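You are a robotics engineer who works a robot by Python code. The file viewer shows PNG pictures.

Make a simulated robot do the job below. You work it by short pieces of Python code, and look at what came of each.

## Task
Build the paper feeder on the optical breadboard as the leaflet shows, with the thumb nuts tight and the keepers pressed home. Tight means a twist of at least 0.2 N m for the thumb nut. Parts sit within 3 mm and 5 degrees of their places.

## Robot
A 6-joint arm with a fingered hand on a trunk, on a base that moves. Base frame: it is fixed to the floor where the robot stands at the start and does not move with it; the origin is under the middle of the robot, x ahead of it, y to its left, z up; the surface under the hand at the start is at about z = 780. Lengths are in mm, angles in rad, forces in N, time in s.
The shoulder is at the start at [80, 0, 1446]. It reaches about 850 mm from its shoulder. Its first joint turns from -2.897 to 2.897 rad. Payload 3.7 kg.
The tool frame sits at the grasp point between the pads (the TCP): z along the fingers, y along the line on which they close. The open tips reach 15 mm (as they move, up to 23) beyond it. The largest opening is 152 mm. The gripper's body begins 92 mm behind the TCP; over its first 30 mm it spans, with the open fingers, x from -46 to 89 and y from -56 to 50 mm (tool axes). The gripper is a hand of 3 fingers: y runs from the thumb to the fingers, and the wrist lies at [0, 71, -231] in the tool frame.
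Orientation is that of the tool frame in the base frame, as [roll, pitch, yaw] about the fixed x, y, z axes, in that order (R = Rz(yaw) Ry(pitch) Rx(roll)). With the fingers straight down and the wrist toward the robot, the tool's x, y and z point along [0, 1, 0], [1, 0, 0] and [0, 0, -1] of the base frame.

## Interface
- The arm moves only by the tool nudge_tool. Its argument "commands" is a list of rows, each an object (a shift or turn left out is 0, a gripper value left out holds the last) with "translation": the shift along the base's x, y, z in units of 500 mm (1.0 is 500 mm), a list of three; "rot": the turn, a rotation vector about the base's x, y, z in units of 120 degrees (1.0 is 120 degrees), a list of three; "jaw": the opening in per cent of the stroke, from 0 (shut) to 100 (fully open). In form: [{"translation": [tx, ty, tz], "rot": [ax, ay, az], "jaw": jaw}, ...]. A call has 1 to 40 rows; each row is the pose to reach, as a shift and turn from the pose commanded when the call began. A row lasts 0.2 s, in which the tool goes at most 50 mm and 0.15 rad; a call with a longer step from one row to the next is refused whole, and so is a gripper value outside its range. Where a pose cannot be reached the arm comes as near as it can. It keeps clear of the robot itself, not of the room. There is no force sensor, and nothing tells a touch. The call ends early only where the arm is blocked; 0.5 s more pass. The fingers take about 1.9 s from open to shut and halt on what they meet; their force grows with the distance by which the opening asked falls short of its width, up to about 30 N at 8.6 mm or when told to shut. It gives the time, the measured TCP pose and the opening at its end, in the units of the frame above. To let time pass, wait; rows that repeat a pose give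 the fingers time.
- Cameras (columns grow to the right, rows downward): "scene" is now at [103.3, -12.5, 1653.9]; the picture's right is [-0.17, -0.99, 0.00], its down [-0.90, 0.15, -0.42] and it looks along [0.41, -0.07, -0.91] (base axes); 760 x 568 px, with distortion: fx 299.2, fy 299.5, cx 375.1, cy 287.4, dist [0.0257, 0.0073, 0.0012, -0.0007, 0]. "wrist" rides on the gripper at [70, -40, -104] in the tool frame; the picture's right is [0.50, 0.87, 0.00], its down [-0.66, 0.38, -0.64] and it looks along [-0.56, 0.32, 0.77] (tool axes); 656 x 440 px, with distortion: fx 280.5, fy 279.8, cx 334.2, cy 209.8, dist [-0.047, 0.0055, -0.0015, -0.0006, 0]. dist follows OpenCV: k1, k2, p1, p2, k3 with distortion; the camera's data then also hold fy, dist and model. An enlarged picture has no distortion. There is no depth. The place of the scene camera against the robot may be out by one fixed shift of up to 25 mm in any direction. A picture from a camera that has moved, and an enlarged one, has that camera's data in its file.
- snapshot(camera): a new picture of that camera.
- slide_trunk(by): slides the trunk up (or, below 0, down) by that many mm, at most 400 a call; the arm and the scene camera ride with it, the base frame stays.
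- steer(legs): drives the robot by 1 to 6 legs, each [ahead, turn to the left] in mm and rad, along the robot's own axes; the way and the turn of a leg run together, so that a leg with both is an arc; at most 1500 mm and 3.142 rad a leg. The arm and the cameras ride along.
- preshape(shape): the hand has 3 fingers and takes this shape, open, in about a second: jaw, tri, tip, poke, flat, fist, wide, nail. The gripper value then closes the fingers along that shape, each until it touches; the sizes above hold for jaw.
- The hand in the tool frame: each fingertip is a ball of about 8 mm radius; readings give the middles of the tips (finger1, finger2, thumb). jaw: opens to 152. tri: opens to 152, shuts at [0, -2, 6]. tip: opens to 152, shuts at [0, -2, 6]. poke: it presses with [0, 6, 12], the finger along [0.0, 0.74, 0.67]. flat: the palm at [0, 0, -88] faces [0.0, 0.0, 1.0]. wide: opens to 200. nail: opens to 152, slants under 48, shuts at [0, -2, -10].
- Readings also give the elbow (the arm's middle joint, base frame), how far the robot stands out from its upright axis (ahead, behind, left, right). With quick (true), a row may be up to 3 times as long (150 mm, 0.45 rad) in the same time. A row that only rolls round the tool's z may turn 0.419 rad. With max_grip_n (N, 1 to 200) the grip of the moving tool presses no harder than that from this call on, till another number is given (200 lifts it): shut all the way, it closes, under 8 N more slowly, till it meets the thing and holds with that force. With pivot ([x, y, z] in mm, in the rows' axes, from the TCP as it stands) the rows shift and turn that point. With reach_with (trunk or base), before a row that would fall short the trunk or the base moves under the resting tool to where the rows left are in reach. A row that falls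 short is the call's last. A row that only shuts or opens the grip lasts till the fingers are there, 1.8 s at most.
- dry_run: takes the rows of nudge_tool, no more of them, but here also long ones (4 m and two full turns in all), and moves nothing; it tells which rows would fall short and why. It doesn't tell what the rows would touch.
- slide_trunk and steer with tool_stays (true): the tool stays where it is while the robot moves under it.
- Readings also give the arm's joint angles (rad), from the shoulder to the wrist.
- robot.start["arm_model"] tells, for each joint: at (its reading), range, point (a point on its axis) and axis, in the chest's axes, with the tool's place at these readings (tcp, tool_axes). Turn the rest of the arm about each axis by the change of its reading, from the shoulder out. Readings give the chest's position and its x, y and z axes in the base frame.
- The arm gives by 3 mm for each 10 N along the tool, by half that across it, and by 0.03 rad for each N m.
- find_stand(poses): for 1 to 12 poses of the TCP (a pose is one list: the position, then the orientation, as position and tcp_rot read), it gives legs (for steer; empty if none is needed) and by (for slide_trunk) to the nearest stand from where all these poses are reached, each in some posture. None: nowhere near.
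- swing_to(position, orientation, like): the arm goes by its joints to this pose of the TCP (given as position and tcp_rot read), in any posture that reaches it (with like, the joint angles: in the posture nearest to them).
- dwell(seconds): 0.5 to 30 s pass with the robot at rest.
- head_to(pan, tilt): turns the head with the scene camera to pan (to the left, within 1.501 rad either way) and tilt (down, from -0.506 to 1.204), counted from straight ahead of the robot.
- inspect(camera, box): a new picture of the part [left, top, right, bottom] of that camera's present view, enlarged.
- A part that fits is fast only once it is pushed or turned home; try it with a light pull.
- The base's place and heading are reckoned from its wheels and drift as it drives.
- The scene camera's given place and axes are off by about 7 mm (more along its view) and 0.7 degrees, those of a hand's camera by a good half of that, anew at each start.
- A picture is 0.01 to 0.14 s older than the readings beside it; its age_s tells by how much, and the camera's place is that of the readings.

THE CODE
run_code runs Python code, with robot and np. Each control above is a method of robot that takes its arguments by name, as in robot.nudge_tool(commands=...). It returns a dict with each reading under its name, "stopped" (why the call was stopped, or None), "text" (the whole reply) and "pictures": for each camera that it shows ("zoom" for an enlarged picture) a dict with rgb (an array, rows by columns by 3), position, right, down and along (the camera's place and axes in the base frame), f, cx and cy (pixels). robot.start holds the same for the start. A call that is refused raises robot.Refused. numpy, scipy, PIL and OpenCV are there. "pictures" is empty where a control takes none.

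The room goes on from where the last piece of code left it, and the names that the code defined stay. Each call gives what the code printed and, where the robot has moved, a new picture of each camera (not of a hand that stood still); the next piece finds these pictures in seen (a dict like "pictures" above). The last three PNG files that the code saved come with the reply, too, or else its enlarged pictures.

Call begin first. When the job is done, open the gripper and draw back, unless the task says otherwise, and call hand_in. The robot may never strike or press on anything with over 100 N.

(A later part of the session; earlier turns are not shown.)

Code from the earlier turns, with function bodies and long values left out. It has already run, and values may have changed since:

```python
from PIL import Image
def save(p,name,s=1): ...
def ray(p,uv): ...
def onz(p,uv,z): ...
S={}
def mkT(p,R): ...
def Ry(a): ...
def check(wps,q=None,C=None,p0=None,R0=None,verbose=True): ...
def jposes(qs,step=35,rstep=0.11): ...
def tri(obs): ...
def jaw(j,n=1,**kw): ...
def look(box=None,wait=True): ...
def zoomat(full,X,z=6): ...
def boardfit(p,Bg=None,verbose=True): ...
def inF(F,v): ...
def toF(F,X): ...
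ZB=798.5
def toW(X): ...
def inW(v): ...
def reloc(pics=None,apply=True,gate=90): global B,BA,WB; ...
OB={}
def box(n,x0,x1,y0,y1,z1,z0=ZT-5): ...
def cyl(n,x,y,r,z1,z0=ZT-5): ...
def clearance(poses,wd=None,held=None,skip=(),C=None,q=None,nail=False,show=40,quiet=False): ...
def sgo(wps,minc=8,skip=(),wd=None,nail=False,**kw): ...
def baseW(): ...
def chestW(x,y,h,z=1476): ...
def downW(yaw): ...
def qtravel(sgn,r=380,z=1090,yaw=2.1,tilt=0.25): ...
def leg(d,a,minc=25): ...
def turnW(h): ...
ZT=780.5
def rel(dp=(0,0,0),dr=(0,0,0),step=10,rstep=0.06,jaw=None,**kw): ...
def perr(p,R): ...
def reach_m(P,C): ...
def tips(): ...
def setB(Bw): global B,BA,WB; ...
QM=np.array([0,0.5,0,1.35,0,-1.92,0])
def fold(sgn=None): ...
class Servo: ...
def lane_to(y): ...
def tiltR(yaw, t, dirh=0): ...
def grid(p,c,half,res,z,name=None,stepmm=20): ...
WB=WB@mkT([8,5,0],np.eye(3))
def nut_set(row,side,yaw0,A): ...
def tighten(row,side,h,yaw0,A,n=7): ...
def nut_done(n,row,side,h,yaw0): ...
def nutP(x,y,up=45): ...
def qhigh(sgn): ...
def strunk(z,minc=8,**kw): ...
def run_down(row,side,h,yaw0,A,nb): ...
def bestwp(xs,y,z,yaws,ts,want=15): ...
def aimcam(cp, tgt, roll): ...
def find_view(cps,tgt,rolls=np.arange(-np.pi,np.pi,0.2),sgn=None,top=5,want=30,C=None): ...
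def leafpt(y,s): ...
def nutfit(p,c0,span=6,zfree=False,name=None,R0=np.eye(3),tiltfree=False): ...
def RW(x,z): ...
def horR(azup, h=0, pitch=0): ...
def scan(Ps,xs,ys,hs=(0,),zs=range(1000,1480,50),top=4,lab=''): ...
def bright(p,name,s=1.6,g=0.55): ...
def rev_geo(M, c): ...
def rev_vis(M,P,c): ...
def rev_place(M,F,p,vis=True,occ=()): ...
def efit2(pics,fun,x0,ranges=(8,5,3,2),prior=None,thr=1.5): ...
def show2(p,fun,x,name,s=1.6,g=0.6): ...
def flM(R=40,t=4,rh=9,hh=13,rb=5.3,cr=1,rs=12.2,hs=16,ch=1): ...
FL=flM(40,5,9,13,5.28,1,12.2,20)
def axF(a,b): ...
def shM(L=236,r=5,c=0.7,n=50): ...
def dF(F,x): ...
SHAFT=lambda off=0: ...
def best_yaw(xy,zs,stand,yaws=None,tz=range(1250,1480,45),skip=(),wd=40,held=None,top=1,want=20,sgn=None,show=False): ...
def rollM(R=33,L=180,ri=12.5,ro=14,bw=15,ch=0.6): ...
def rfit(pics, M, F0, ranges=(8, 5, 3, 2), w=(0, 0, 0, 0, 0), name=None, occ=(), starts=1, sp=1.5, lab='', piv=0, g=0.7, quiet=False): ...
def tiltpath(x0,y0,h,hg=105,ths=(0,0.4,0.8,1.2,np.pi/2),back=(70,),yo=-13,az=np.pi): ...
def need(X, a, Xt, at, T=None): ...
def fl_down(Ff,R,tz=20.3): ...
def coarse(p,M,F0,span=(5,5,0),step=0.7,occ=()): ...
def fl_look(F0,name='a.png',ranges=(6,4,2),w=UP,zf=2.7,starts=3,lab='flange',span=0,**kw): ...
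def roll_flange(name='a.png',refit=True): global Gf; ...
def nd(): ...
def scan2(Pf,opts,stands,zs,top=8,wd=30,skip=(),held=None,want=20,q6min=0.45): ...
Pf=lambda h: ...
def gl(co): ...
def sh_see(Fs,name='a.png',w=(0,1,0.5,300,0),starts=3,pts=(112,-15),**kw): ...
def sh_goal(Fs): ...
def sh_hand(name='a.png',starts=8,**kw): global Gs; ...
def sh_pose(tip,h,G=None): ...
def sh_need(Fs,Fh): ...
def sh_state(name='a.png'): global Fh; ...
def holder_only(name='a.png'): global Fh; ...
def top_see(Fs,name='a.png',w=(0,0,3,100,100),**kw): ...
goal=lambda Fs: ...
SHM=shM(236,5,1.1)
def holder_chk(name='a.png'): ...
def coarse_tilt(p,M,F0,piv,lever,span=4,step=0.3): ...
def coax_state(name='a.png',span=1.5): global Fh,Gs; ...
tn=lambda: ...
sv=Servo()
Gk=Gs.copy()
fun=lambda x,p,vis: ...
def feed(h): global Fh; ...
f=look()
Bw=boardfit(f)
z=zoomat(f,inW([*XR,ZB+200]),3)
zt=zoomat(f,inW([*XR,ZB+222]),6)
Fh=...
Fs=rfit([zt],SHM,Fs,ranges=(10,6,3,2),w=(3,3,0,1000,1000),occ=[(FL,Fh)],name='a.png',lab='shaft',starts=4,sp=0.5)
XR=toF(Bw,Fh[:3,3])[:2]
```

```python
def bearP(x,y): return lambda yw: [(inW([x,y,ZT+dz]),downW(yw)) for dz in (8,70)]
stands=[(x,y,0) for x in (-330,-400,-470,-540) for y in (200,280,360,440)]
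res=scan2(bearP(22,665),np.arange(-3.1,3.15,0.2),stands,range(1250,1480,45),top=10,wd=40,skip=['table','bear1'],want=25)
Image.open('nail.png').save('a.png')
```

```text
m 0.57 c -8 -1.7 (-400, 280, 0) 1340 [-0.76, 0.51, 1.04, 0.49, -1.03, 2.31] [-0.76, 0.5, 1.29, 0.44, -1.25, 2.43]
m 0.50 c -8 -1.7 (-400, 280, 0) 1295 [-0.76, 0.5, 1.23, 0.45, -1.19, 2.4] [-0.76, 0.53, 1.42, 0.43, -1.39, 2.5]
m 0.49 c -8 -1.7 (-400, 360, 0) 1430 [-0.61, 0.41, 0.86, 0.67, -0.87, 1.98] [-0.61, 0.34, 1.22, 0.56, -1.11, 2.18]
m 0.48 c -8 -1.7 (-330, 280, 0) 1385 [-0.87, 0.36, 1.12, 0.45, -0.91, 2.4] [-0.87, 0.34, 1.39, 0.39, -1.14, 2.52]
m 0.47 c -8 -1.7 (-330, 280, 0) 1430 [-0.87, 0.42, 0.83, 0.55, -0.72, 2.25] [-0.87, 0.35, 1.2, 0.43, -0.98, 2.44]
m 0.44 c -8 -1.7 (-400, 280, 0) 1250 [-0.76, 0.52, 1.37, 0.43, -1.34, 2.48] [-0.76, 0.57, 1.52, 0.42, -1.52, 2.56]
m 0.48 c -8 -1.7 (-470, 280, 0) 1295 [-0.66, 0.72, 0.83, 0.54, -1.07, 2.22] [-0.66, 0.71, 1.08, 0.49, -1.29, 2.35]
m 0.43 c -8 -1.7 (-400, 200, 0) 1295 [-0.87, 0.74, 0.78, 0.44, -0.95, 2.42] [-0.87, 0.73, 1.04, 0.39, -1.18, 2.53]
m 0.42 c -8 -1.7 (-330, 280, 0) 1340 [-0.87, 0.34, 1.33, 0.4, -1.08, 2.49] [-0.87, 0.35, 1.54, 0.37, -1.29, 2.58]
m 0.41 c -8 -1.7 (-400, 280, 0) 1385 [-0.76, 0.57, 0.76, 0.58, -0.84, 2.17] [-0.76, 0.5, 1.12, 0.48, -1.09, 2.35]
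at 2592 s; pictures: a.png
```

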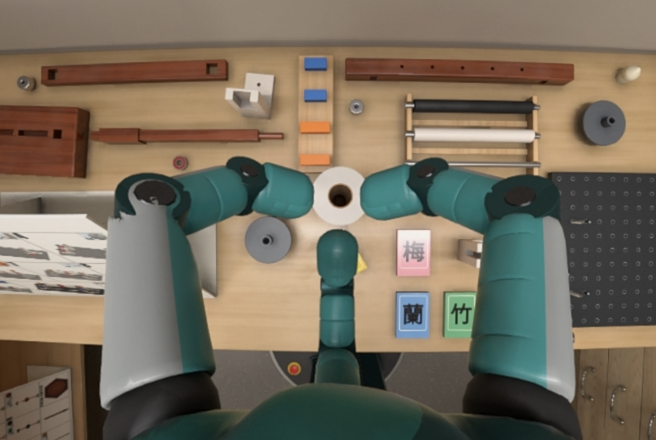

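```python
for nail,dz in ((False,15),(True,-1.5)):
    print('nail',nail)
    for yw in np.arange(-3.1,3.15,0.3):
        Ps=[(inW([22,665,ZT+dz+u]),downW(yw)) for u in (0,60)]; best=None
        for s_ in stands:
            for z in range(1250,1480,45):
                C=chestW(*s_,z); m=min(reach_m(P,C)[0] for P in Ps)
                if m>0.2:
                    c=clearance(Ps,C=C,wd=38,nail=nail,skip=['table','bear1'],quiet=True); v=(round(min(c,25)),round(m,2),s_,z)
                    if best is None or v>best: best=v
        if best: print(round(yw,1),best,end=' '); clearance(Ps,C=chestW(*best[2],best[3]),wd=38,nail=nail,skip=['table','bear1'],show=25)
```

```text
nail False
-3.1 (-47, np.float64(0.37), (-540, 440, 0), 1385) clear: leaf1 -47(fore@0), leaf1s -15(wrist@0), post1 -10(th0@0)
-2.8 (-46, np.float64(0.62), (-330, 200, 0), 1295) clear: leaf1 -46(fore@1), leaf1s -13(wrist@0), post1 -8(th1@0)
-2.5 (-33, np.float64(0.36), (-330, 200, 0), 1340) clear: leaf1 -33(fore@0), leaf1s -8(wrist@0), post1 -6(th1@0)
-2.2 (-36, np.float64(0.23), (-470, 360, 0), 1340) clear: leaf1 -36(fore@0), leaf1s -8(f22@0), post1 3(th1@0)
-1.9 (-5, np.float64(0.23), (-330, 280, 0), 1385) clear: leaf1 -5(fore@1), leaf1s -4(f22@0), post1 0(f11@0)
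-1.6 (-7, np.float64(0.67), (-400, 280, 0), 1340) clear: post1 -7(f11@0), leaf1 2(fore@1), leaf1s 7(palm@0)
-1.3 (-9, np.float64(0.59), (-330, 200, 0), 1295) clear: post1 -9(f10@0), leaf1s 7(palm@0)
-1.0 (-10, np.float64(0.52), (-330, 280, 0), 1385) clear: post1 -10(f10@0), leaf1s 7(palm@0), leaf1 21(fore@0)
-0.7 (-8, np.float64(0.34), (-330, 280, 0), 1385) clear: post1 -8(f11@0), leaf1s 5(th2@0), leaf1 24(fore@0)
2.0 (-42, np.float64(0.26), (-330, 440, 0), 1475) clear: leaf1 -42(fore@0), leaf1s -8(f12@0), post1 3(f21@0)
2.3 (-45, np.float64(0.3), (-400, 360, 0), 1385) clear: leaf1 -45(fore@0), leaf1s -6(wrist@0), post1 -0(th1@0)
2.6 (-49, np.float64(0.33), (-330, 280, 0), 1385) clear: leaf1 -49(fore@0), leaf1s -11(wrist@0), post1 -8(th1@0)
2.9 (-49, np.float64(0.23), (-540, 440, 0), 1385) clear: leaf1 -49(fore@0), leaf1s -14(wrist@0), post1 -9(th0@0)
nail True
-3.1 (-49, np.float64(0.56), (-330, 280, 0), 1385) clear: leaf1 -49(fore@0), post1 -20(th1@0), leaf1s -17(wrist@0)
-2.8 (-50, np.float64(0.48), (-400, 280, 0), 1340) clear: leaf1 -50(fore@1), post1 -20(th1@0), leaf1s -15(wrist@0)
-2.5 (-37, np.float64(0.38), (-330, 200, 0), 1340) clear: leaf1 -37(fore@1), leaf1s -14(f22@0), post1 -14(th1@0)
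-2.2 (-38, np.float64(0.3), (-470, 360, 0), 1385) clear: leaf1 -38(fore@1), leaf1s -19(f22@0), post1 -6(th1@0)
-1.9 (-9, np.float64(0.31), (-330, 280, 0), 1430) clear: post1 -9(f11@0), leaf1 -7(fore@1), leaf1s -5(f22@0)
-1.6 (-16, np.float64(0.62), (-400, 280, 0), 1295) clear: post1 -16(f11@0), leaf1 -1(fore@1), leaf1s 7(palm@0)
-1.3 (-20, np.float64(0.61), (-330, 200, 0), 1295) clear: post1 -20(f11@0), leaf1s 7(palm@0)
-1.0 (-20, np.float64(0.45), (-330, 360, 0), 1430) clear: post1 -20(f11@0), leaf1s 7(palm@0), leaf1 7(fore@0)
-0.7 (-20, np.float64(0.34), (-330, 360, 0), 1430) clear: post1 -20(f11@0), leaf1s -4(th2@0), leaf1 9(fore@0)
2.0 (-45, np.float64(0.21), (-330, 440, 0), 1475) clear: leaf1 -45(fore@0), leaf1s -19(f12@0), post1 -6(f21@0)
2.3 (-43, np.float64(0.45), (-400, 440, 0), 1430) clear: leaf1 -43(fore@0), post1 -10(th1@0), leaf1s -8(wrist@0)
2.6 (-48, np.float64(0.47), (-330, 360, 0), 1430) clear: leaf1 -48(fore@0), post1 -16(th1@0), leaf1s -13(wrist@0)
2.9 (-49, np.float64(0.41), (-330, 280, 0), 1385) clear: leaf1 -49(fore@0), post1 -20(th1@0), leaf1s -16(wrist@0)
at 2592 s; pictures: none, as the robot has not moved
```

```python
wps=[(inW([*XR,1110]),downW(1.7)),(inW([-60,50,1110]),downW(2.2)),(inW([-40,350,1050]),downW(2.8)),(inW([-20,480,960]),downW(3.0))]
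check(wps); sgo(wps); strunk(1380)
f1=look(); z1=zoomat(f1,inW([30,665,790]),4); bright(z1,'a.png',g=0.9)
wps=[(inW([-10,540,1050]),downW(3.1))]; check(wps); sgo(wps,minc=15)
f2=look(); z2=zoomat(f2,inW([30,665,790]),4); bright(z2,'b.png',g=0.9); grid(f2,(0,680),(130,130),0.3,ZT,'c.png')
```

```text
wp [ 323. -619. 1110.] q [ 0.81  0.78  1.24 -0.4  -1.44 -2.57] marg 0.44 elbow [ 183. -342. 1259.] wrist [ 326. -548. 1341.]
wp [ 464. -403. 1110.] q [ 0.34  0.6   1.6  -0.38 -1.6  -2.66] marg 0.35 elbow [ 228. -229. 1215.] wrist [ 432. -340. 1341.]
wp [ 534. -111. 1050.] q [-0.26  0.49  1.55 -0.38 -1.45 -2.59] marg 0.34 elbow [ 224. -103. 1193.] wrist [ 472.  -76. 1281.]
wp [575.  14. 960.] q [-0.48  0.67  0.87 -0.47 -1.   -2.36] marg 0.42 elbow [ 261.  -47. 1233.] wrist [ 508.   36. 1191.]
margin 0.34 jump 0.10
clear: 
wp [ 595.   72. 1050.] q [-0.56  0.89  1.15 -0.38 -1.45 -2.6 ] marg 0.40 elbow [ 297.  -11. 1193.] wrist [ 526.   86. 1281.]
margin 0.40 jump 0.03
clear: leaf1 26(f22@5)
at 2601 s; pictures: scene, wrist, a.png, b.png, c.png
```

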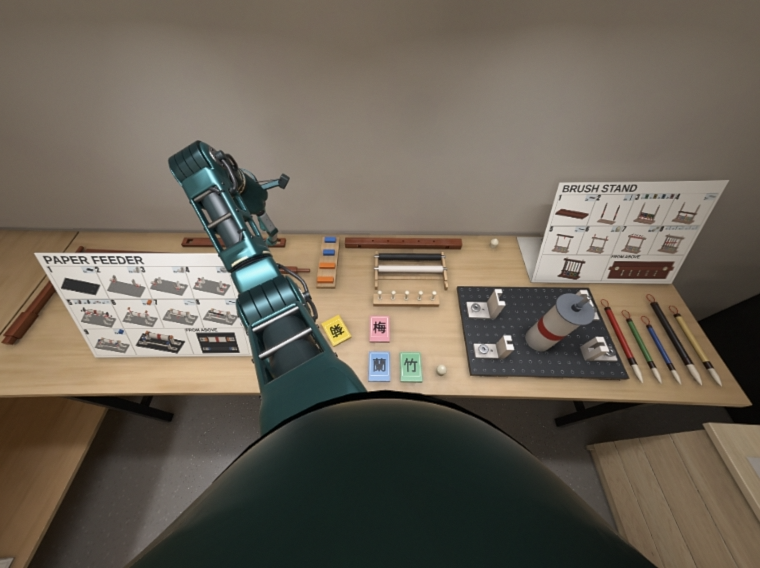

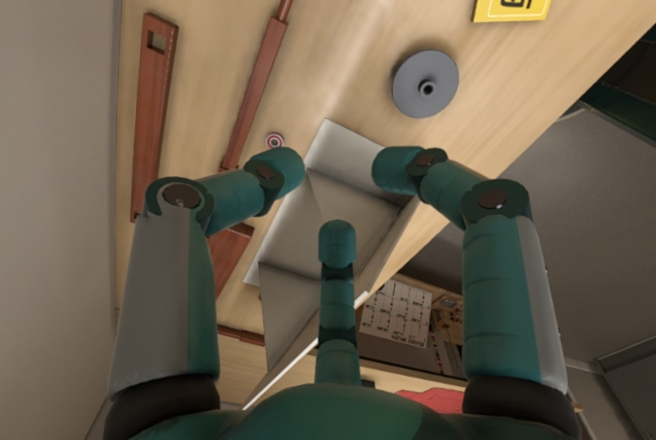

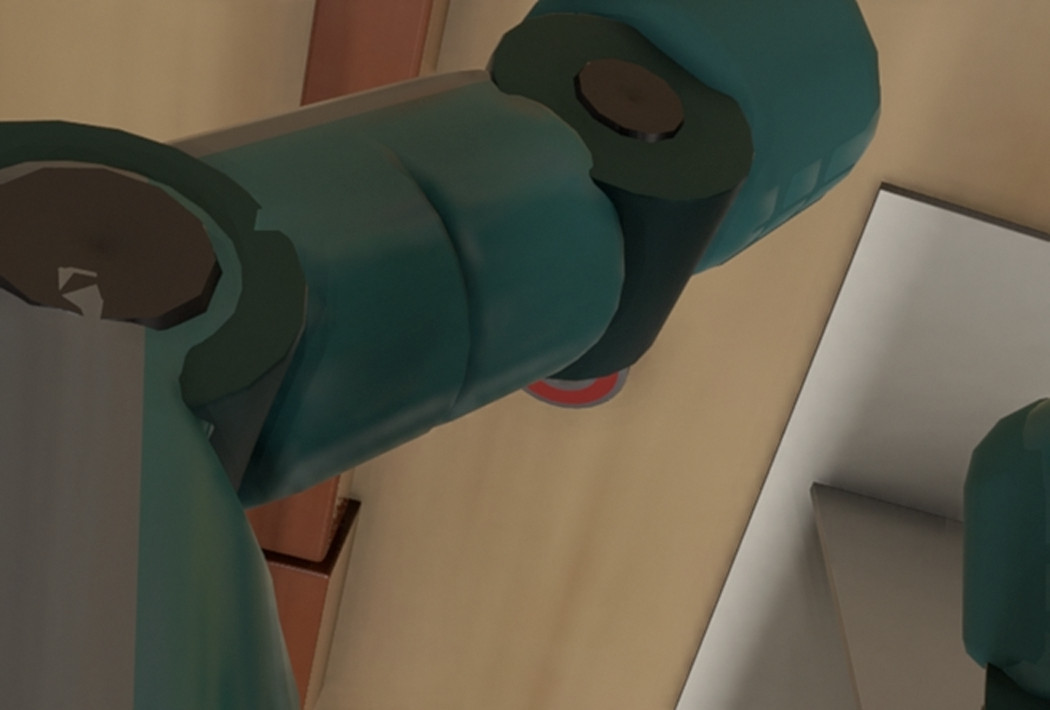

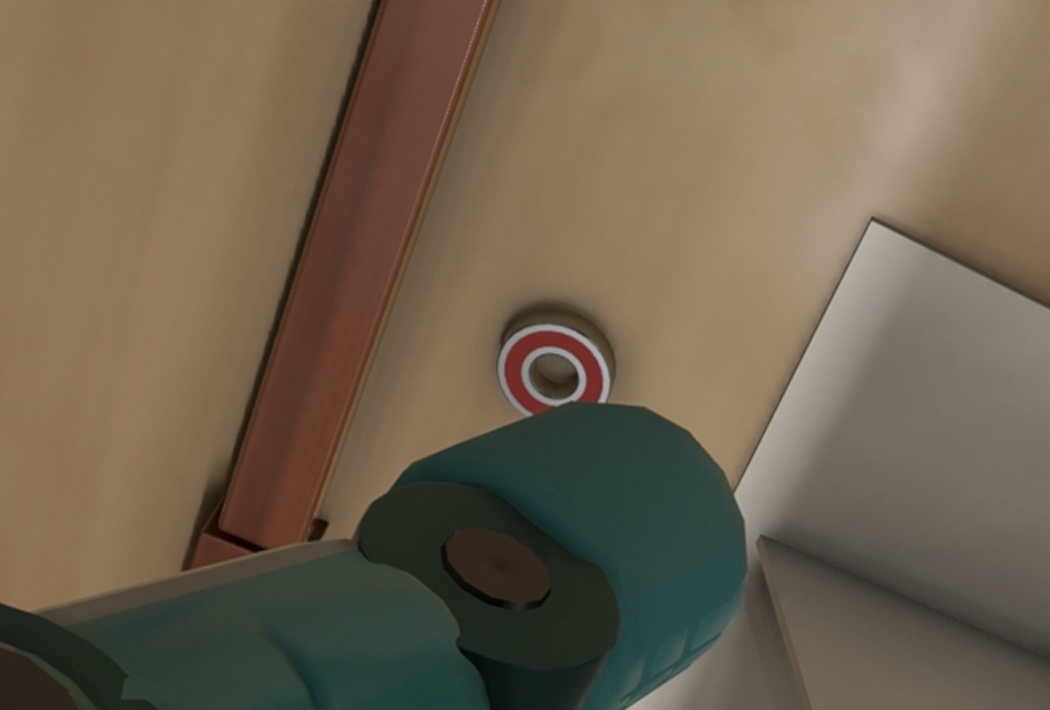

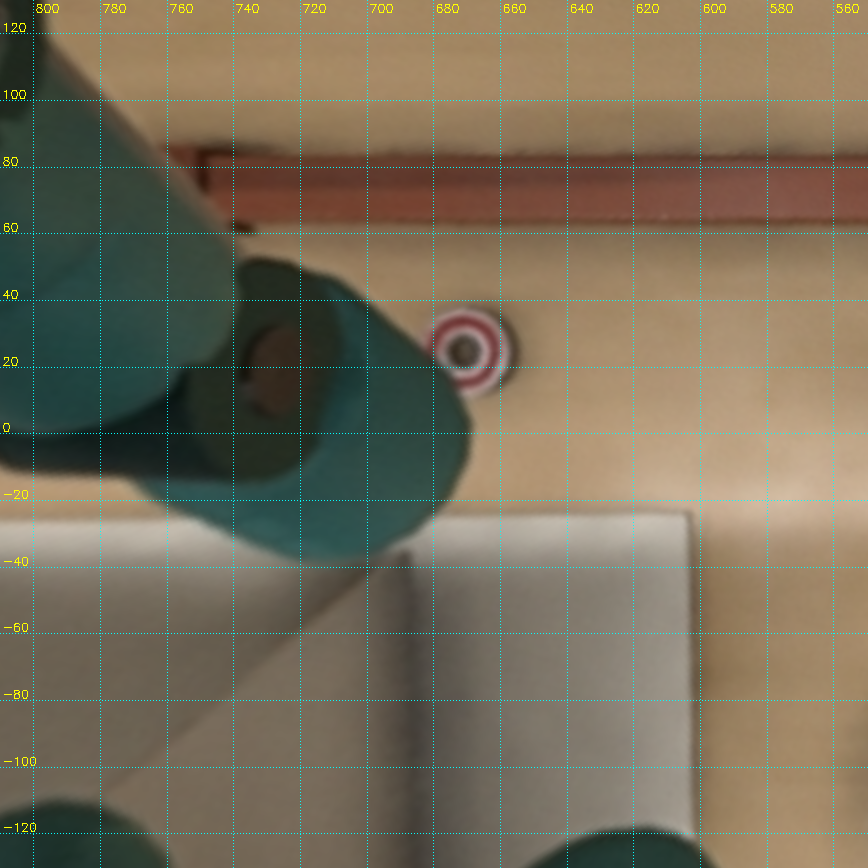

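```python
print('block corner',[toW(tri([(z1,(328/1.6,575/1.6)),(z2,(u/1.6,v/1.6))])[0]).round(1) for u,v in [(300,560)]])
print('post edge',[toW(onz(z2,(385/1.6,300/1.6),z)).round(1) for z in (795,800,805)],toW(onz(z2,(402/1.6,300/1.6),ZT)).round(1),[toW(onz(z2,(290/1.6,300/1.6),z)).round(1) for z in (800,)])
save(f1,'a.png',1.6)
```

```text
block corner [array([ 59.1, 727.4, 808.4])]
post edge [array([ 62.4, 663.7, 795. ]), array([ 62., 661., 800.]), array([ 61.6, 658.2, 805. ])] [ 60.2 669.9 780.5] [array([ 79.8, 670.5, 800. ])]
at 2601 s; pictures: a.png
```

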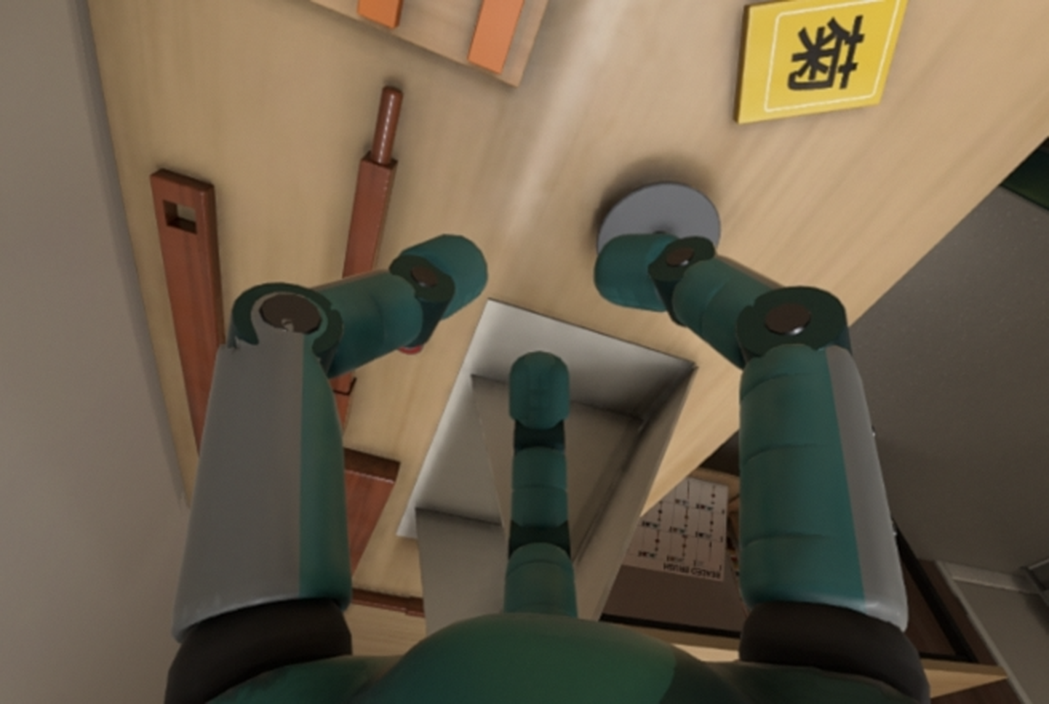

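```python
def onyW(p,uv,y):
    o=toW(np.array(p['position'])); d=WB[:3,:3].T@ray(p,uv); return o+d*(y-o[1])/d[1]
print(onyW(f1,(472/1.6,376/1.6),687).round(),onyW(f1,(506/1.6,530/1.6),687).round(),onyW(f2,(325,222),687).round(),onyW(f2,(307,170),687).round())
OB.pop('post1'); box('post1',60.5,81,515,728,ZT+22); box('post1b',58,85,725,835,ZT+27); box('post1t',65,77,480,520,ZT+18); cyl('bear1',25,666,13,ZT+8)
```

```text
[-37. 687. 785.] [-76. 687. 919.] [-70. 687. 889.] [-36. 687. 789.]
at 2601 s; pictures: none, as the robot has not moved
```

```python
OB.pop('leaf1s'); box('leaf1b',-216,-24,600,1025,ZT+4)
for i_,y_ in enumerate((687,935)):
    a_=-np.arctan2(39,134); c_=np.array([-33,y_,783.])+Ry(a_)@[-30,0,100]; OB['gus%d'%i_]=('b',mkT(c_,Ry(a_)),np.array([30,8,110.]))
stands=[(x,y,h) for x in (-300,-370,-440) for y in (150,220,290,360) for h in (0,)]
for yw in list(np.arange(-2.4,-1.5,0.15))+list(np.arange(-0.75,0.1,0.15))+[1.7,1.9,2.1]:
    Ps=[(inW([25,666,ZT+15+u]),downW(yw)) for u in (0,60)]; best=None
    for s_ in stands:
        for z in range(1250,1480,25):
            C=chestW(*s_,z); m=min(reach_m(P,C)[0] for P in Ps)
            if m>0.12:
                c=clearance(Ps,C=C,wd=36,skip=['table','bear1','post1'],quiet=True); v=(round(min(c,20)),round(m,2),s_,z)
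                if best is None or v>best: best=v
    if best: print(round(yw,2),best,end=' '); clearance(Ps,C=chestW(*best[2],best[3]),wd=36,skip=['table','bear1'],show=25)
```

```text
-2.4 (-23, np.float64(0.35), (-300, 150, 0), 1325) clear: leaf1 -23(fore@0), post1 -0(th1@0), gus0 11(f22@0), leaf1b 14(f20@0), post1b 21(th1@0)
-2.25 (-14, np.float64(0.17), (-300, 150, 0), 1325) clear: leaf1 -14(fore@0), post1 3(th1@0), gus0 10(f22@0), leaf1b 13(f20@0), post1b 18(th1@0)
-2.1 (-24, np.float64(0.22), (-370, 360, 0), 1400) clear: leaf1 -24(fore@0), post1 7(th1@0), gus0 13(f22@0), leaf1b 13(f20@0), post1b 16(th1@0)
-1.95 (-4, np.float64(0.13), (-300, 290, 0), 1400) clear: leaf1 -4(fore@1), post1 3(f11@0), leaf1b 13(f20@0), post1b 17(th1@0), gus0 18(f22@0)
-1.8 (11, np.float64(0.14), (-300, 150, 0), 1325) clear: post1 -0(f11@0), leaf1 11(fore@0), leaf1b 14(f20@0), post1b 20(th1@0)
-1.65 (16, np.float64(0.33), (-300, 150, 0), 1325) clear: post1 -3(f10@0), leaf1b 16(f20@0), leaf1 19(fore@0)
-0.75 (20, np.float64(0.4), (-300, 290, 0), 1400) clear: post1 -7(f10@0), leaf1b 20(th0@0), gus0 24(th2@0)
-0.6 (18, np.float64(0.33), (-300, 360, 0), 1450) clear: post1 -6(f10@0), leaf1b 18(th0@0), gus0 18(th2@0), leaf1 19(fore@0)
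-0.45 (14, np.float64(0.26), (-300, 360, 0), 1450) clear: post1 -3(f10@0), gus0 14(th2@0), leaf1b 16(th0@0), leaf1 20(fore@0)
-0.3 (11, np.float64(0.2), (-300, 360, 0), 1450) clear: post1 -0(f11@0), gus0 11(th2@0), leaf1b 14(th0@0), post1b 21(f11@0), leaf1 23(fore@0)
2.1 (-37, np.float64(0.2), (-300, 360, 0), 1450) clear: leaf1 -37(fore@0), post1 7(th1@0), gus0 13(f12@0), leaf1b 13(f10@0), post1b 16(f21@0)
at 2601 s; pictures: none, as the robot has not moved
```

```python
stands=[(x,y,h) for x in (-255,-290) for y in (120,180,240,300,360,420) for h in (0,)]
for yw in [-1.95,-1.85,-1.75,-0.35,-0.25,-0.15,-0.05]:
    Ps=[(inW([25,666,ZT+15+u]),downW(yw)) for u in (0,45)]; al=[]
    for s_ in stands:
        for z in range(1276,1480,20):
            C=chestW(*s_,z); m=min(reach_m(P,C)[0] for P in Ps)
            if m>0.1:
                c=clearance(Ps,C=C,wd=33,skip=['table','bear1','post1','leaf1b','gus0','post1b'],quiet=True); al.append((round(min(c,20)),round(float(m),2),s_,z))
    al.sort(reverse=True)
    if al: print(round(yw,2),al[:2],end=' '); clearance(Ps,C=chestW(*al[0][2],al[0][3]),wd=33,skip=['table','bear1'],show=25)
```

```text
-1.95 [(-6, 0.16, (-290, 300, 0), 1436), (-7, 0.15, (-255, 360, 0), 1456)] clear: leaf1 -6(fore@0), post1 4(f11@0), leaf1b 14(f20@0), post1b 18(th1@0), gus0 18(f22@0)
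-1.85 [(7, 0.1, (-255, 240, 0), 1416), (6, 0.11, (-290, 180, 0), 1376)] clear: post1 1(f11@0), leaf1 7(fore@1), leaf1b 15(f20@0), post1b 20(th1@0), gus0 23(f22@0)
-1.75 [(17, 0.11, (-255, 120, 0), 1336), (14, 0.18, (-255, 180, 0), 1396)] clear: post1 -1(f11@0), leaf1b 16(f20@0), leaf1 17(fore@0), post1b 22(th1@0)
-0.35 [(20, 0.31, (-255, 360, 0), 1476), (20, 0.28, (-255, 360, 0), 1456)] clear: post1 -1(f11@0), gus0 12(th2@0), leaf1b 16(th0@0), post1b 23(f11@0)
-0.25 [(20, 0.24, (-255, 360, 0), 1456), (20, 0.24, (-255, 300, 0), 1416)] clear: post1 1(f11@0), gus0 11(th2@0), leaf1b 15(th0@0), post1b 20(f11@0), leaf1 24(fore@0)
-0.15 [(20, 0.2, (-255, 360, 0), 1456), (20, 0.2, (-255, 300, 0), 1416)] clear: post1 4(f11@0), gus0 10(th2@0), leaf1b 14(th0@0), post1b 18(f11@0), leaf1 24(fore@0)
-0.05 [(20, 0.16, (-255, 360, 0), 1456), (20, 0.16, (-255, 300, 0), 1416)] clear: post1 6(f11@0), gus0 12(th2@0), leaf1b 14(th0@0), post1b 17(f11@0), leaf1 25(fore@0)
at 2601 s; pictures: none, as the robot has not moved
```

```python
sgo([(inW([-60,380,1070]),downW(2.9))]); fold(1); lane_to(330); turnW(0); reloc(); print(baseW())
ps=jposes([QM,qtravel(-1)],15,0.08); print(clearance(ps,show=60))
```

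```text
clear: leaf1 35(f21@0)
clear: 
reloc: 558 of 2346, turn -0.0002, shift [ 2.6  -0.73] at [-55. 173.] spread [145. 545.]
[-632.2   326.57    0.02]
clear: 
161.22072476953653
at 2618 s; pictures: scene, wrist
```

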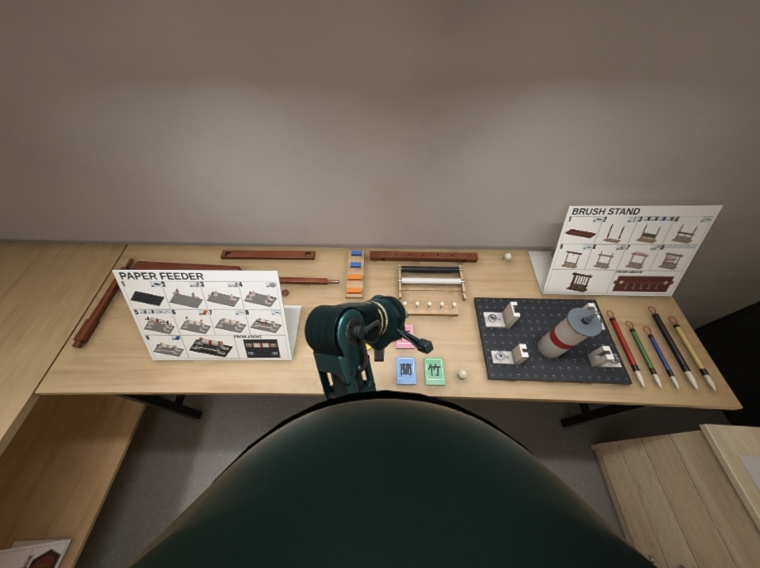

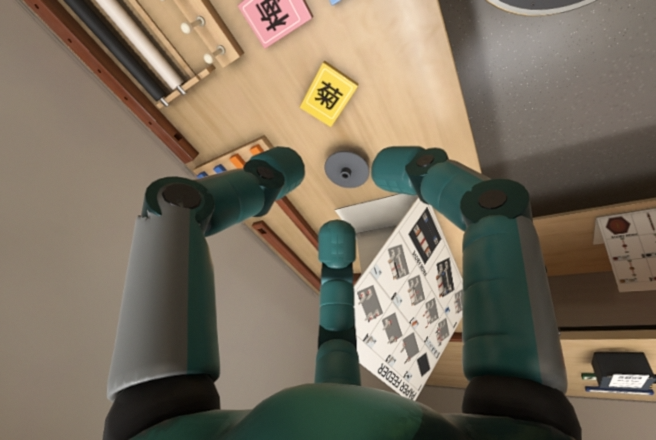

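```python
fold(-1); jaw(22); leg(260,0); reloc(); b=baseW(); print(b); leg(-268-b[0],0); reloc(); print(baseW())
def plan_wp(xy_z,yaws,ts=(0,),dh=(0,),C=None,want=20,top=3,**kw):
    C=S['C'] if C is None else C; out=[]
    for yw in yaws:
        for t in ts:
            for d_ in dh:
                P=(inW(xy_z),tiltR(yw,t,d_)); m,q=reach_m(P,C)
                if m>0.03: out.append((round(float(yw),2),t,d_,round(float(m),2),round(clearance([P],C=C,quiet=True,held=S.get('held'),**kw))))
    return out
Cs=S['C'].copy(); Cs[2,3]=1440
for p_ in [(70,480,1000),(60,520,930),(45,600,880),(30,666,860),(25,666,830)]: print(p_,[(a[0],a[3],a[4]) for a in plan_wp(p_,np.arange(-2.1,0.1,0.25),C=Cs)])
```

```text
clear: 
reloc: 555 of 2221, turn 0.0019, shift [-10.23  -0.38] at [-43. 159.] spread [148. 508.]
[-359.82  334.13    0.02]
reloc: 389 of 1682, turn 0.0022, shift [-2.61 -0.73] at [-33. 195.] spread [144. 541.]
[-268.71  336.09    0.01]
(70, 480, 1000) [(-2.1, 0.08, 69), (-1.85, 0.11, 72), (-1.6, 0.12, 80)]
(60, 520, 930) [(-1.85, 0.05, 82), (-1.6, 0.09, 90), (-1.35, 0.14, 96), (-1.1, 0.12, 95)]
(45, 600, 880) [(-2.1, 0.1, 49), (-1.85, 0.12, 55), (-1.6, 0.16, 62), (-1.35, 0.2, 64), (-1.1, 0.25, 64), (-0.85, 0.27, 64), (-0.6, 0.13, 64)]
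(30, 666, 860) [(-1.85, 0.24, 7), (-1.6, 0.26, 18), (-1.35, 0.3, 30), (-1.1, 0.35, 33), (-0.85, 0.41, 35), (-0.6, 0.33, 39), (-0.35, 0.21, 35), (-0.1, 0.1, 33)]
(25, 666, 830) [(-1.85, 0.24, -4), (-1.6, 0.26, 9), (-1.35, 0.3, 17), (-1.1, 0.35, 16), (-0.85, 0.41, 16), (-0.6, 0.43, 17), (-0.35, 0.31, 19), (-0.1, 0.22, 20)]
at 2634 s; pictures: scene, wrist
```

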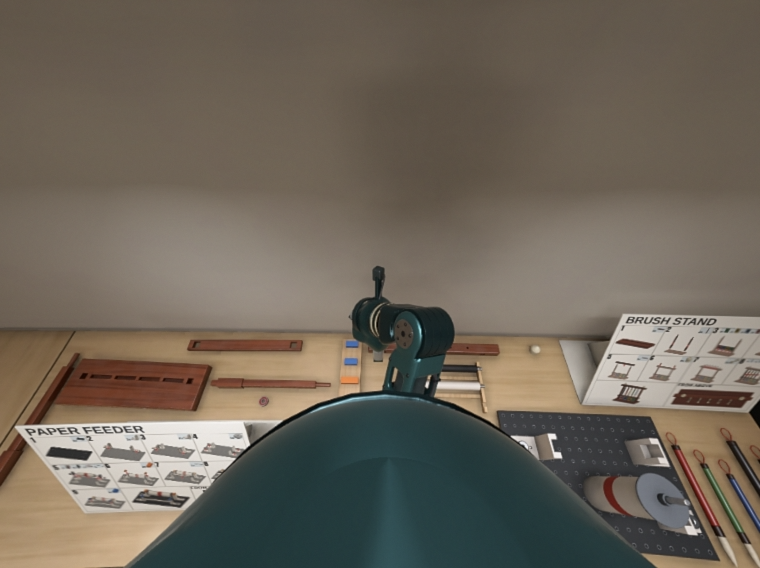

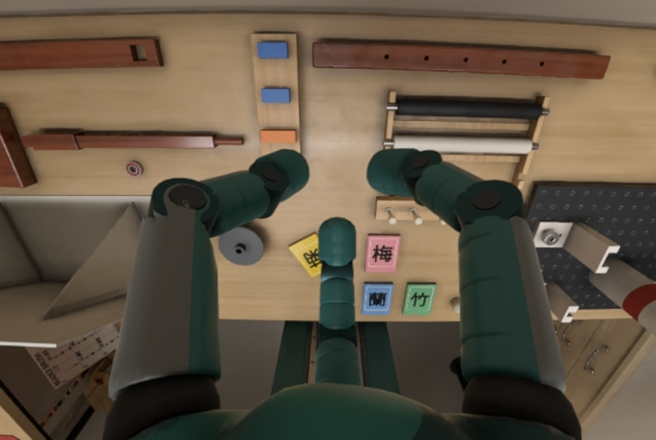

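```python
WB1=[(inW([110,450,1030]),tiltR(-1.75,.1)),(inW([95,540,940]),downW(-1.4)),(inW([55,615,880]),downW(-1.0)),(inW([28,666,855]),downW(-0.55)),(inW([25,666,835]),downW(-0.1))]
check(WB1[:2]); sgo(WB1[:2]); strunk(1440); check(WB1[2:]); sgo(WB1[2:],step=20)
f=look(); z=zoomat(f,inW([25,666,787]),6); bright(z,'a.png',g=0.9); grid(f,(35,666),(60,60),0.15,ZT+8,'b.png',10)
```

```text
wp [ 687.  -36. 1030.] q [-0.14 -0.    2.2   0.65 -1.77  2.15] marg 0.12 elbow [ 408.  -99. 1134.] wrist [ 641.  -99. 1258.]
wp [687.  55. 940.] q [-0.4   0.08  1.75  0.67 -1.61  1.92] marg 0.25 elbow [ 434.  -82. 1138.] wrist [ 688.  -16. 1171.]
margin 0.12 jump 0.06
clear: 
wp [660. 135. 880.] q [-0.64  0.18  1.52  0.7  -1.62  1.72] marg 0.31 elbow [ 455.  -54. 1112.] wrist [ 688.   70. 1111.]
wp [642. 190. 855.] q [-0.79  0.33  1.2   0.68 -1.68  1.38] marg 0.33 elbow [ 486.  -12. 1130.] wrist [ 695.  144. 1086.]
wp [639. 191. 835.] q [-0.82  0.45  0.93  0.56 -1.8   0.95] marg 0.21 elbow [ 512.   15. 1150.] wrist [ 707.  172. 1066.]
margin 0.21 jump 0.05
clear: gus0 21(th2@18), post1 26(f10@18), leaf1 28(fore@18), bear1 34(th0@18), table 39(f10@18), post1b 39(f10@18)
at 2642 s; pictures: scene, wrist, a.png, b.png
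```

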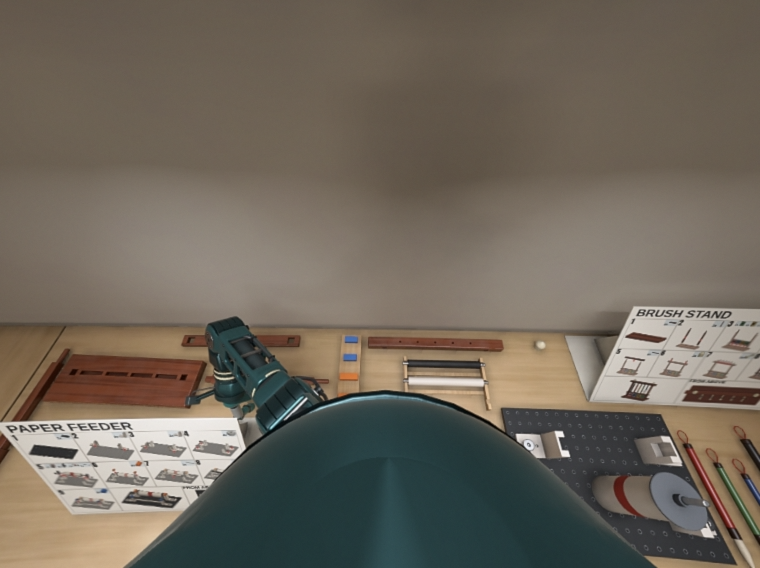

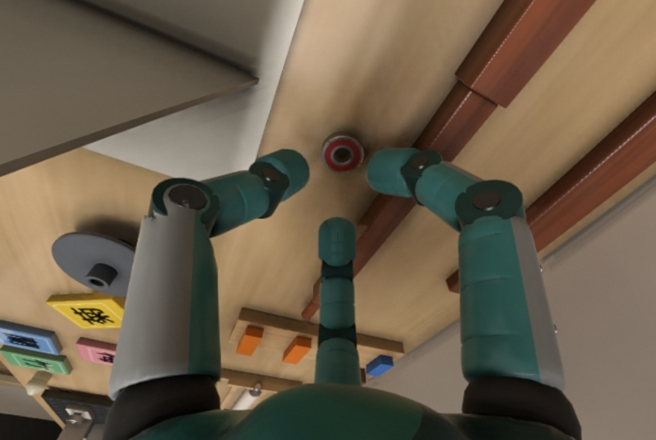

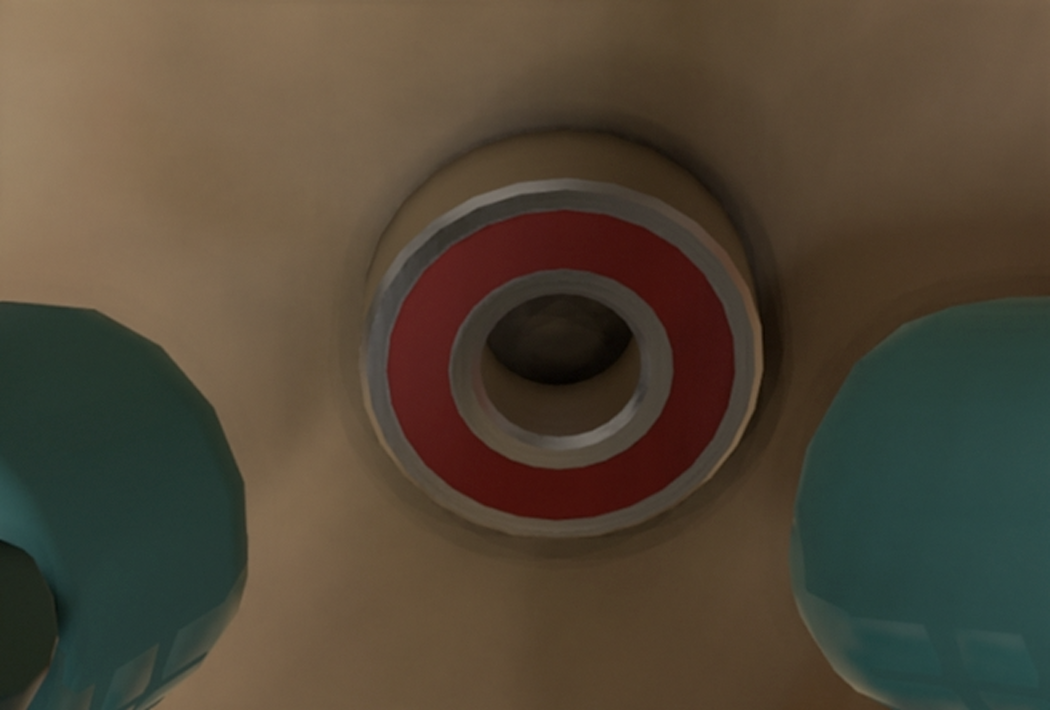

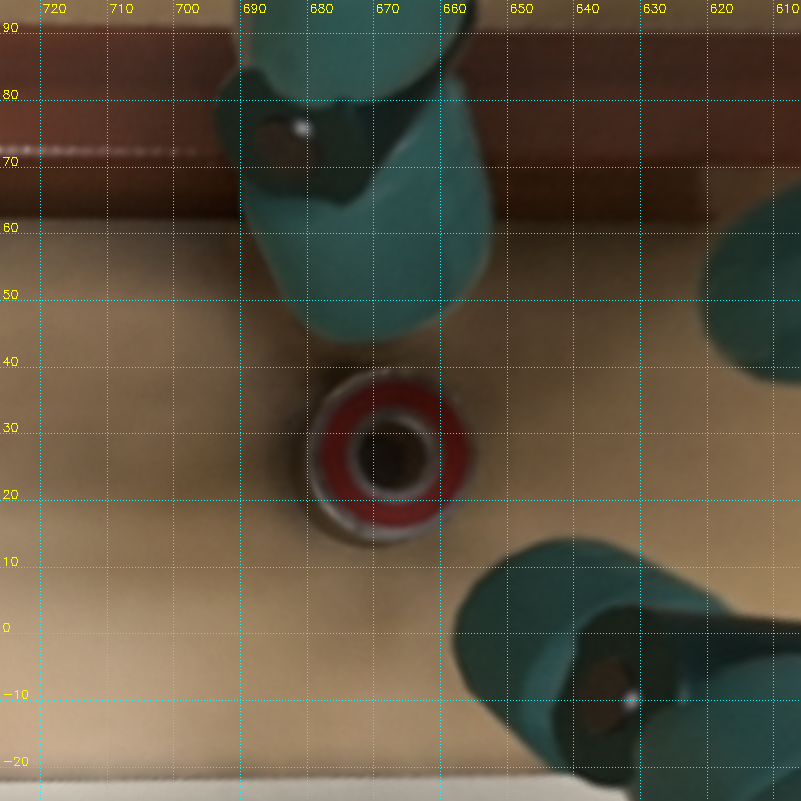

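```python
def brM(ro=11.2,ri=7.2,rb=5.2,t=8,c=0.5,R=13):
    cir=[]
    for s in (1,-1): cir+=[(ro,s*t/2,40),(ri,s*t/2,30),(rb,s*(t/2-c),24),(R,s*(t/2-c),30)]
    return dict(cir=cir,sil=[(R,-t/2,t/2,4)],sol=[(rb,R,-t/2+c,t/2-c),(rb+c,R-c,-t/2,t/2)])
X=onz(z,(561/1.6,367/1.6),ZT+8)
fun=lambda x,p,vis: rev_place(brM(*x[3:7]),mkT(x[:3]-[0,0,x[6]/2],np.eye(3)),p,vis)
x,sd,s,n=efit2([z],fun,np.r_[X,11.2,7.2,5.2,8],(6,3,2),prior=lambda x: np.tile((x[2]-ZT-8)*0.3,4)); print(toW(x[:3]),x[3:],sd.round(2),s,n); show2(z,fun,x,'a.png',g=0.9); xb=x
```

```text
[ 27.36 666.46 788.04] [11.17  7.22  5.18  7.79] [0.03 0.08 0.15 0.02 0.01 0.02 0.06] 140.22707798937626 157
at 2642 s; pictures: a.png
```

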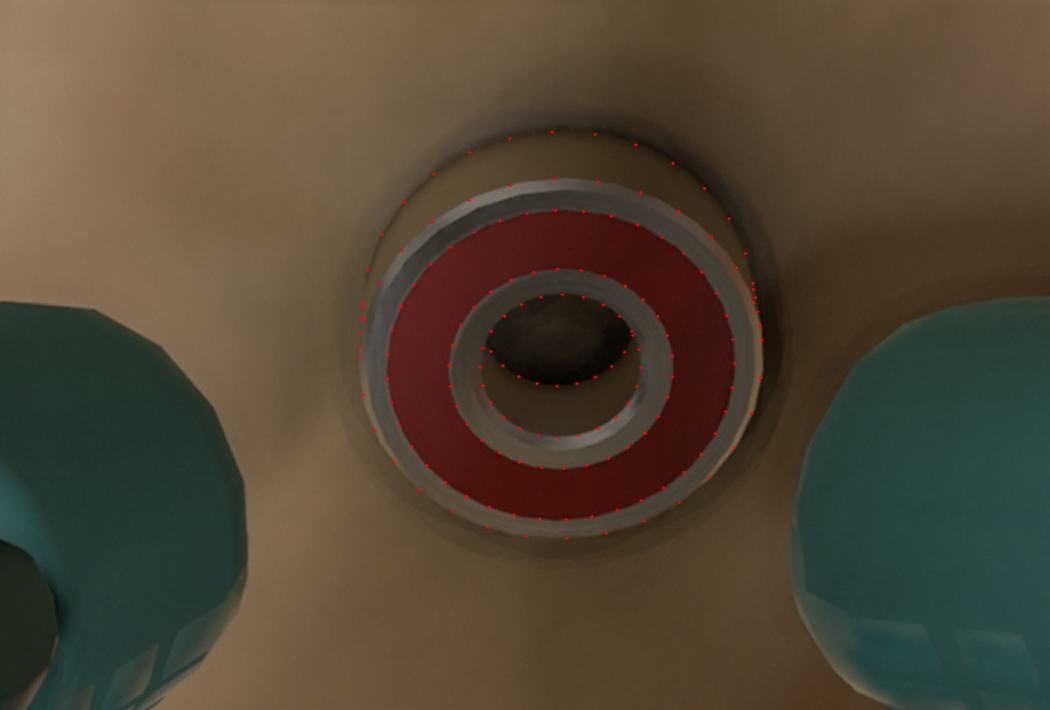

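```python
BRM=brM(11.17,7.22,5.2,7.9)
def b_look(F0,name='a.png',w=(0,0,0.5,3000,3000),span=2,zspan=0,lab='bearing',**kw):
    f=look(); z=zoomat(f,F0[:3,3],6); S['ps']=[z]; F1=coarse(z,BRM,F0,(span,span,zspan),0.35,occ=kw.get('occ',()))
    return rfit([z],BRM,F1,ranges=(6,3,2),w=w,name=name,lab=lab,starts=4,sp=0.4,g=0.9,**kw)
def b_down(Fb,R,tz=9.6,off=(0,0.8,0)):
    G=lambda F: F[:3,3]+[0,0,tz]-R@np.array(off)
    rel(*perr(G(Fb)+[0,0,22],R),step=8); sv=Servo()
    Fb=b_look(Fb); sv.see(*perr(G(Fb),R)); sv.move([0,0,12],step=4)
    Fb=b_look(Fb); sv.see(*perr(G(Fb),R)); sv.move([0,0,3],step=3)
    Fb=b_look(Fb); sv.see(*perr(G(Fb),R)); sv.move(step=1.5)
    Fb=b_look(Fb); e=perr(G(Fb),R); print('left',e[0],(e[1]*1000).round(1)); tips(); return Fb,e[0]
Fb=mkT(xb[:3]-[0,0,3.9],np.eye(3)); R=downW(-0.08)
Fb,e=b_down(Fb,R)
```

```text
bearing W [ 27.19 666.12 783.92] axis [-0.0, -0.0, 1.0] fit 137/156
bearing W [ 26.98 666.52 784.53] axis [-0.0, -0.0, 1.0] fit 141/156
bearing W [ 26.75 666.47 784.46] axis [-0.0, -0.0, 1.0] fit 141/156
bearing W [ 27.89 666.18 784.19] axis [-0.0, -0.0, 1.0] fit 141/156
left [-0.95  0.76 -1.8 ] [ 0.1 -1.3  6.6]
35.3 [[21.7, 12.6, 5.8], [-21.8, 12.4, 6.3], [-1.1, -24.9, 4.8]]
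at 2648 s; pictures: scene, wrist, a.png
```

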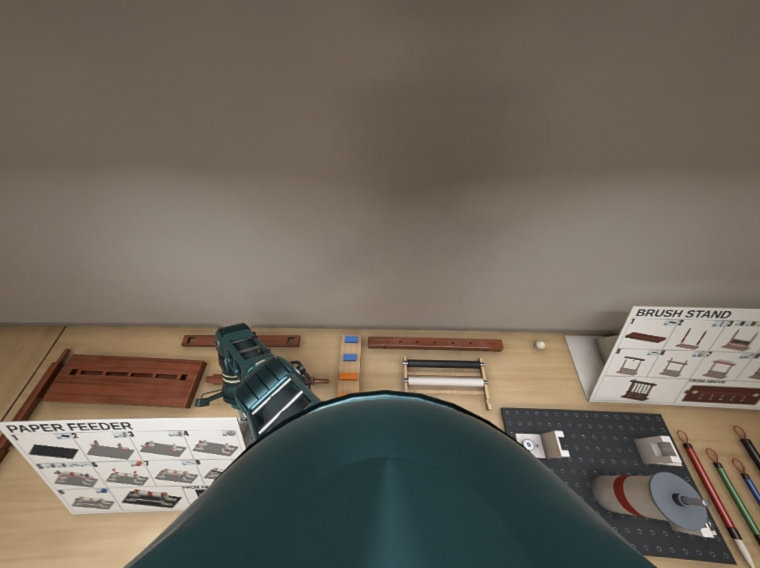

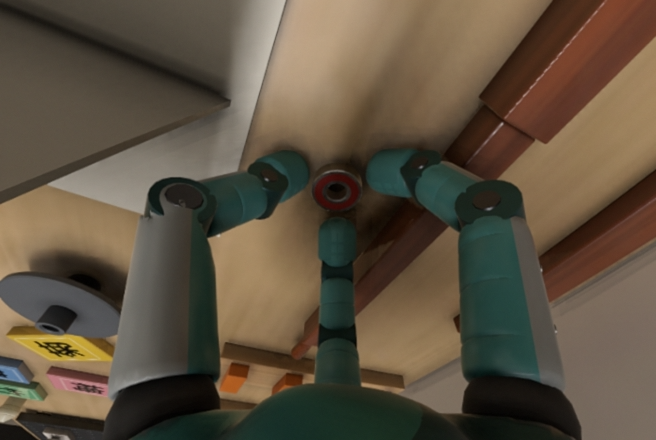

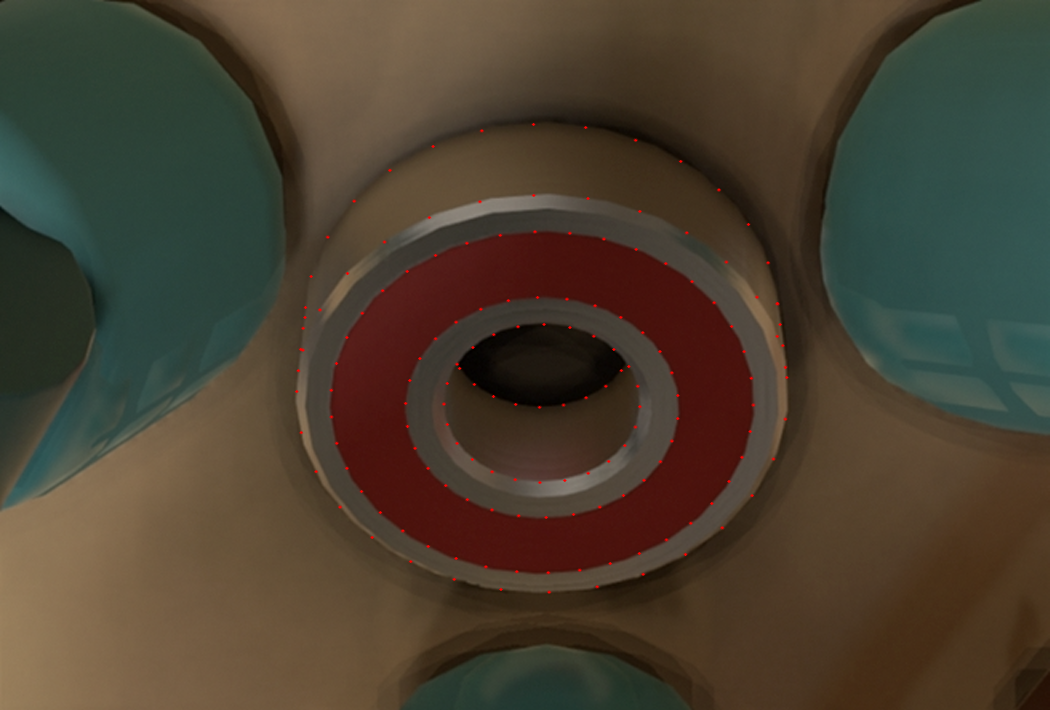

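```python
jaw(0,max_grip_n=10); tips(); Fb=b_look(Fb,'b.png',w=(0,0,0,0,0),span=3); Gb=np.linalg.inv(S['Tt'])@Fb; print(Gb[:3,3],Gb[:3,2].round(3).tolist())
rel([0,0,10],step=3); tips(); look(); Fb=b_look(S['Tt']@Gb,'a.png',w=(0,0,0,0,0),span=2,zspan=2); Gb=np.linalg.inv(S['Tt'])@Fb; print(Gb[:3,3],Gb[:3,2].round(3).tolist())
```

```text
23.2 [[14.8, 9.3, 4.5], [-16.5, 9.6, 5.4], [0.2, -17.2, 4.0]]
bearing W [ 28.71 666.11 784.34] axis [-0.002, -0.001, 1.0] fit 100/156
[-0.39  0.17 10.87] [0.0, -0.002, -1.0]
20.5 [[11.7, 6.7, 4.6], [-11.8, 7.0, 3.7], [-0.2, -13.8, 3.8]]
bearing W [ 24.95 665.54 789.44] axis [-0.048, -0.018, 0.999] fit 38/155
[ 0.55 -2.24 13.88] [-0.021, -0.045, -0.999]
at 2652 s; pictures: scene, wrist, b.png, a.png
```

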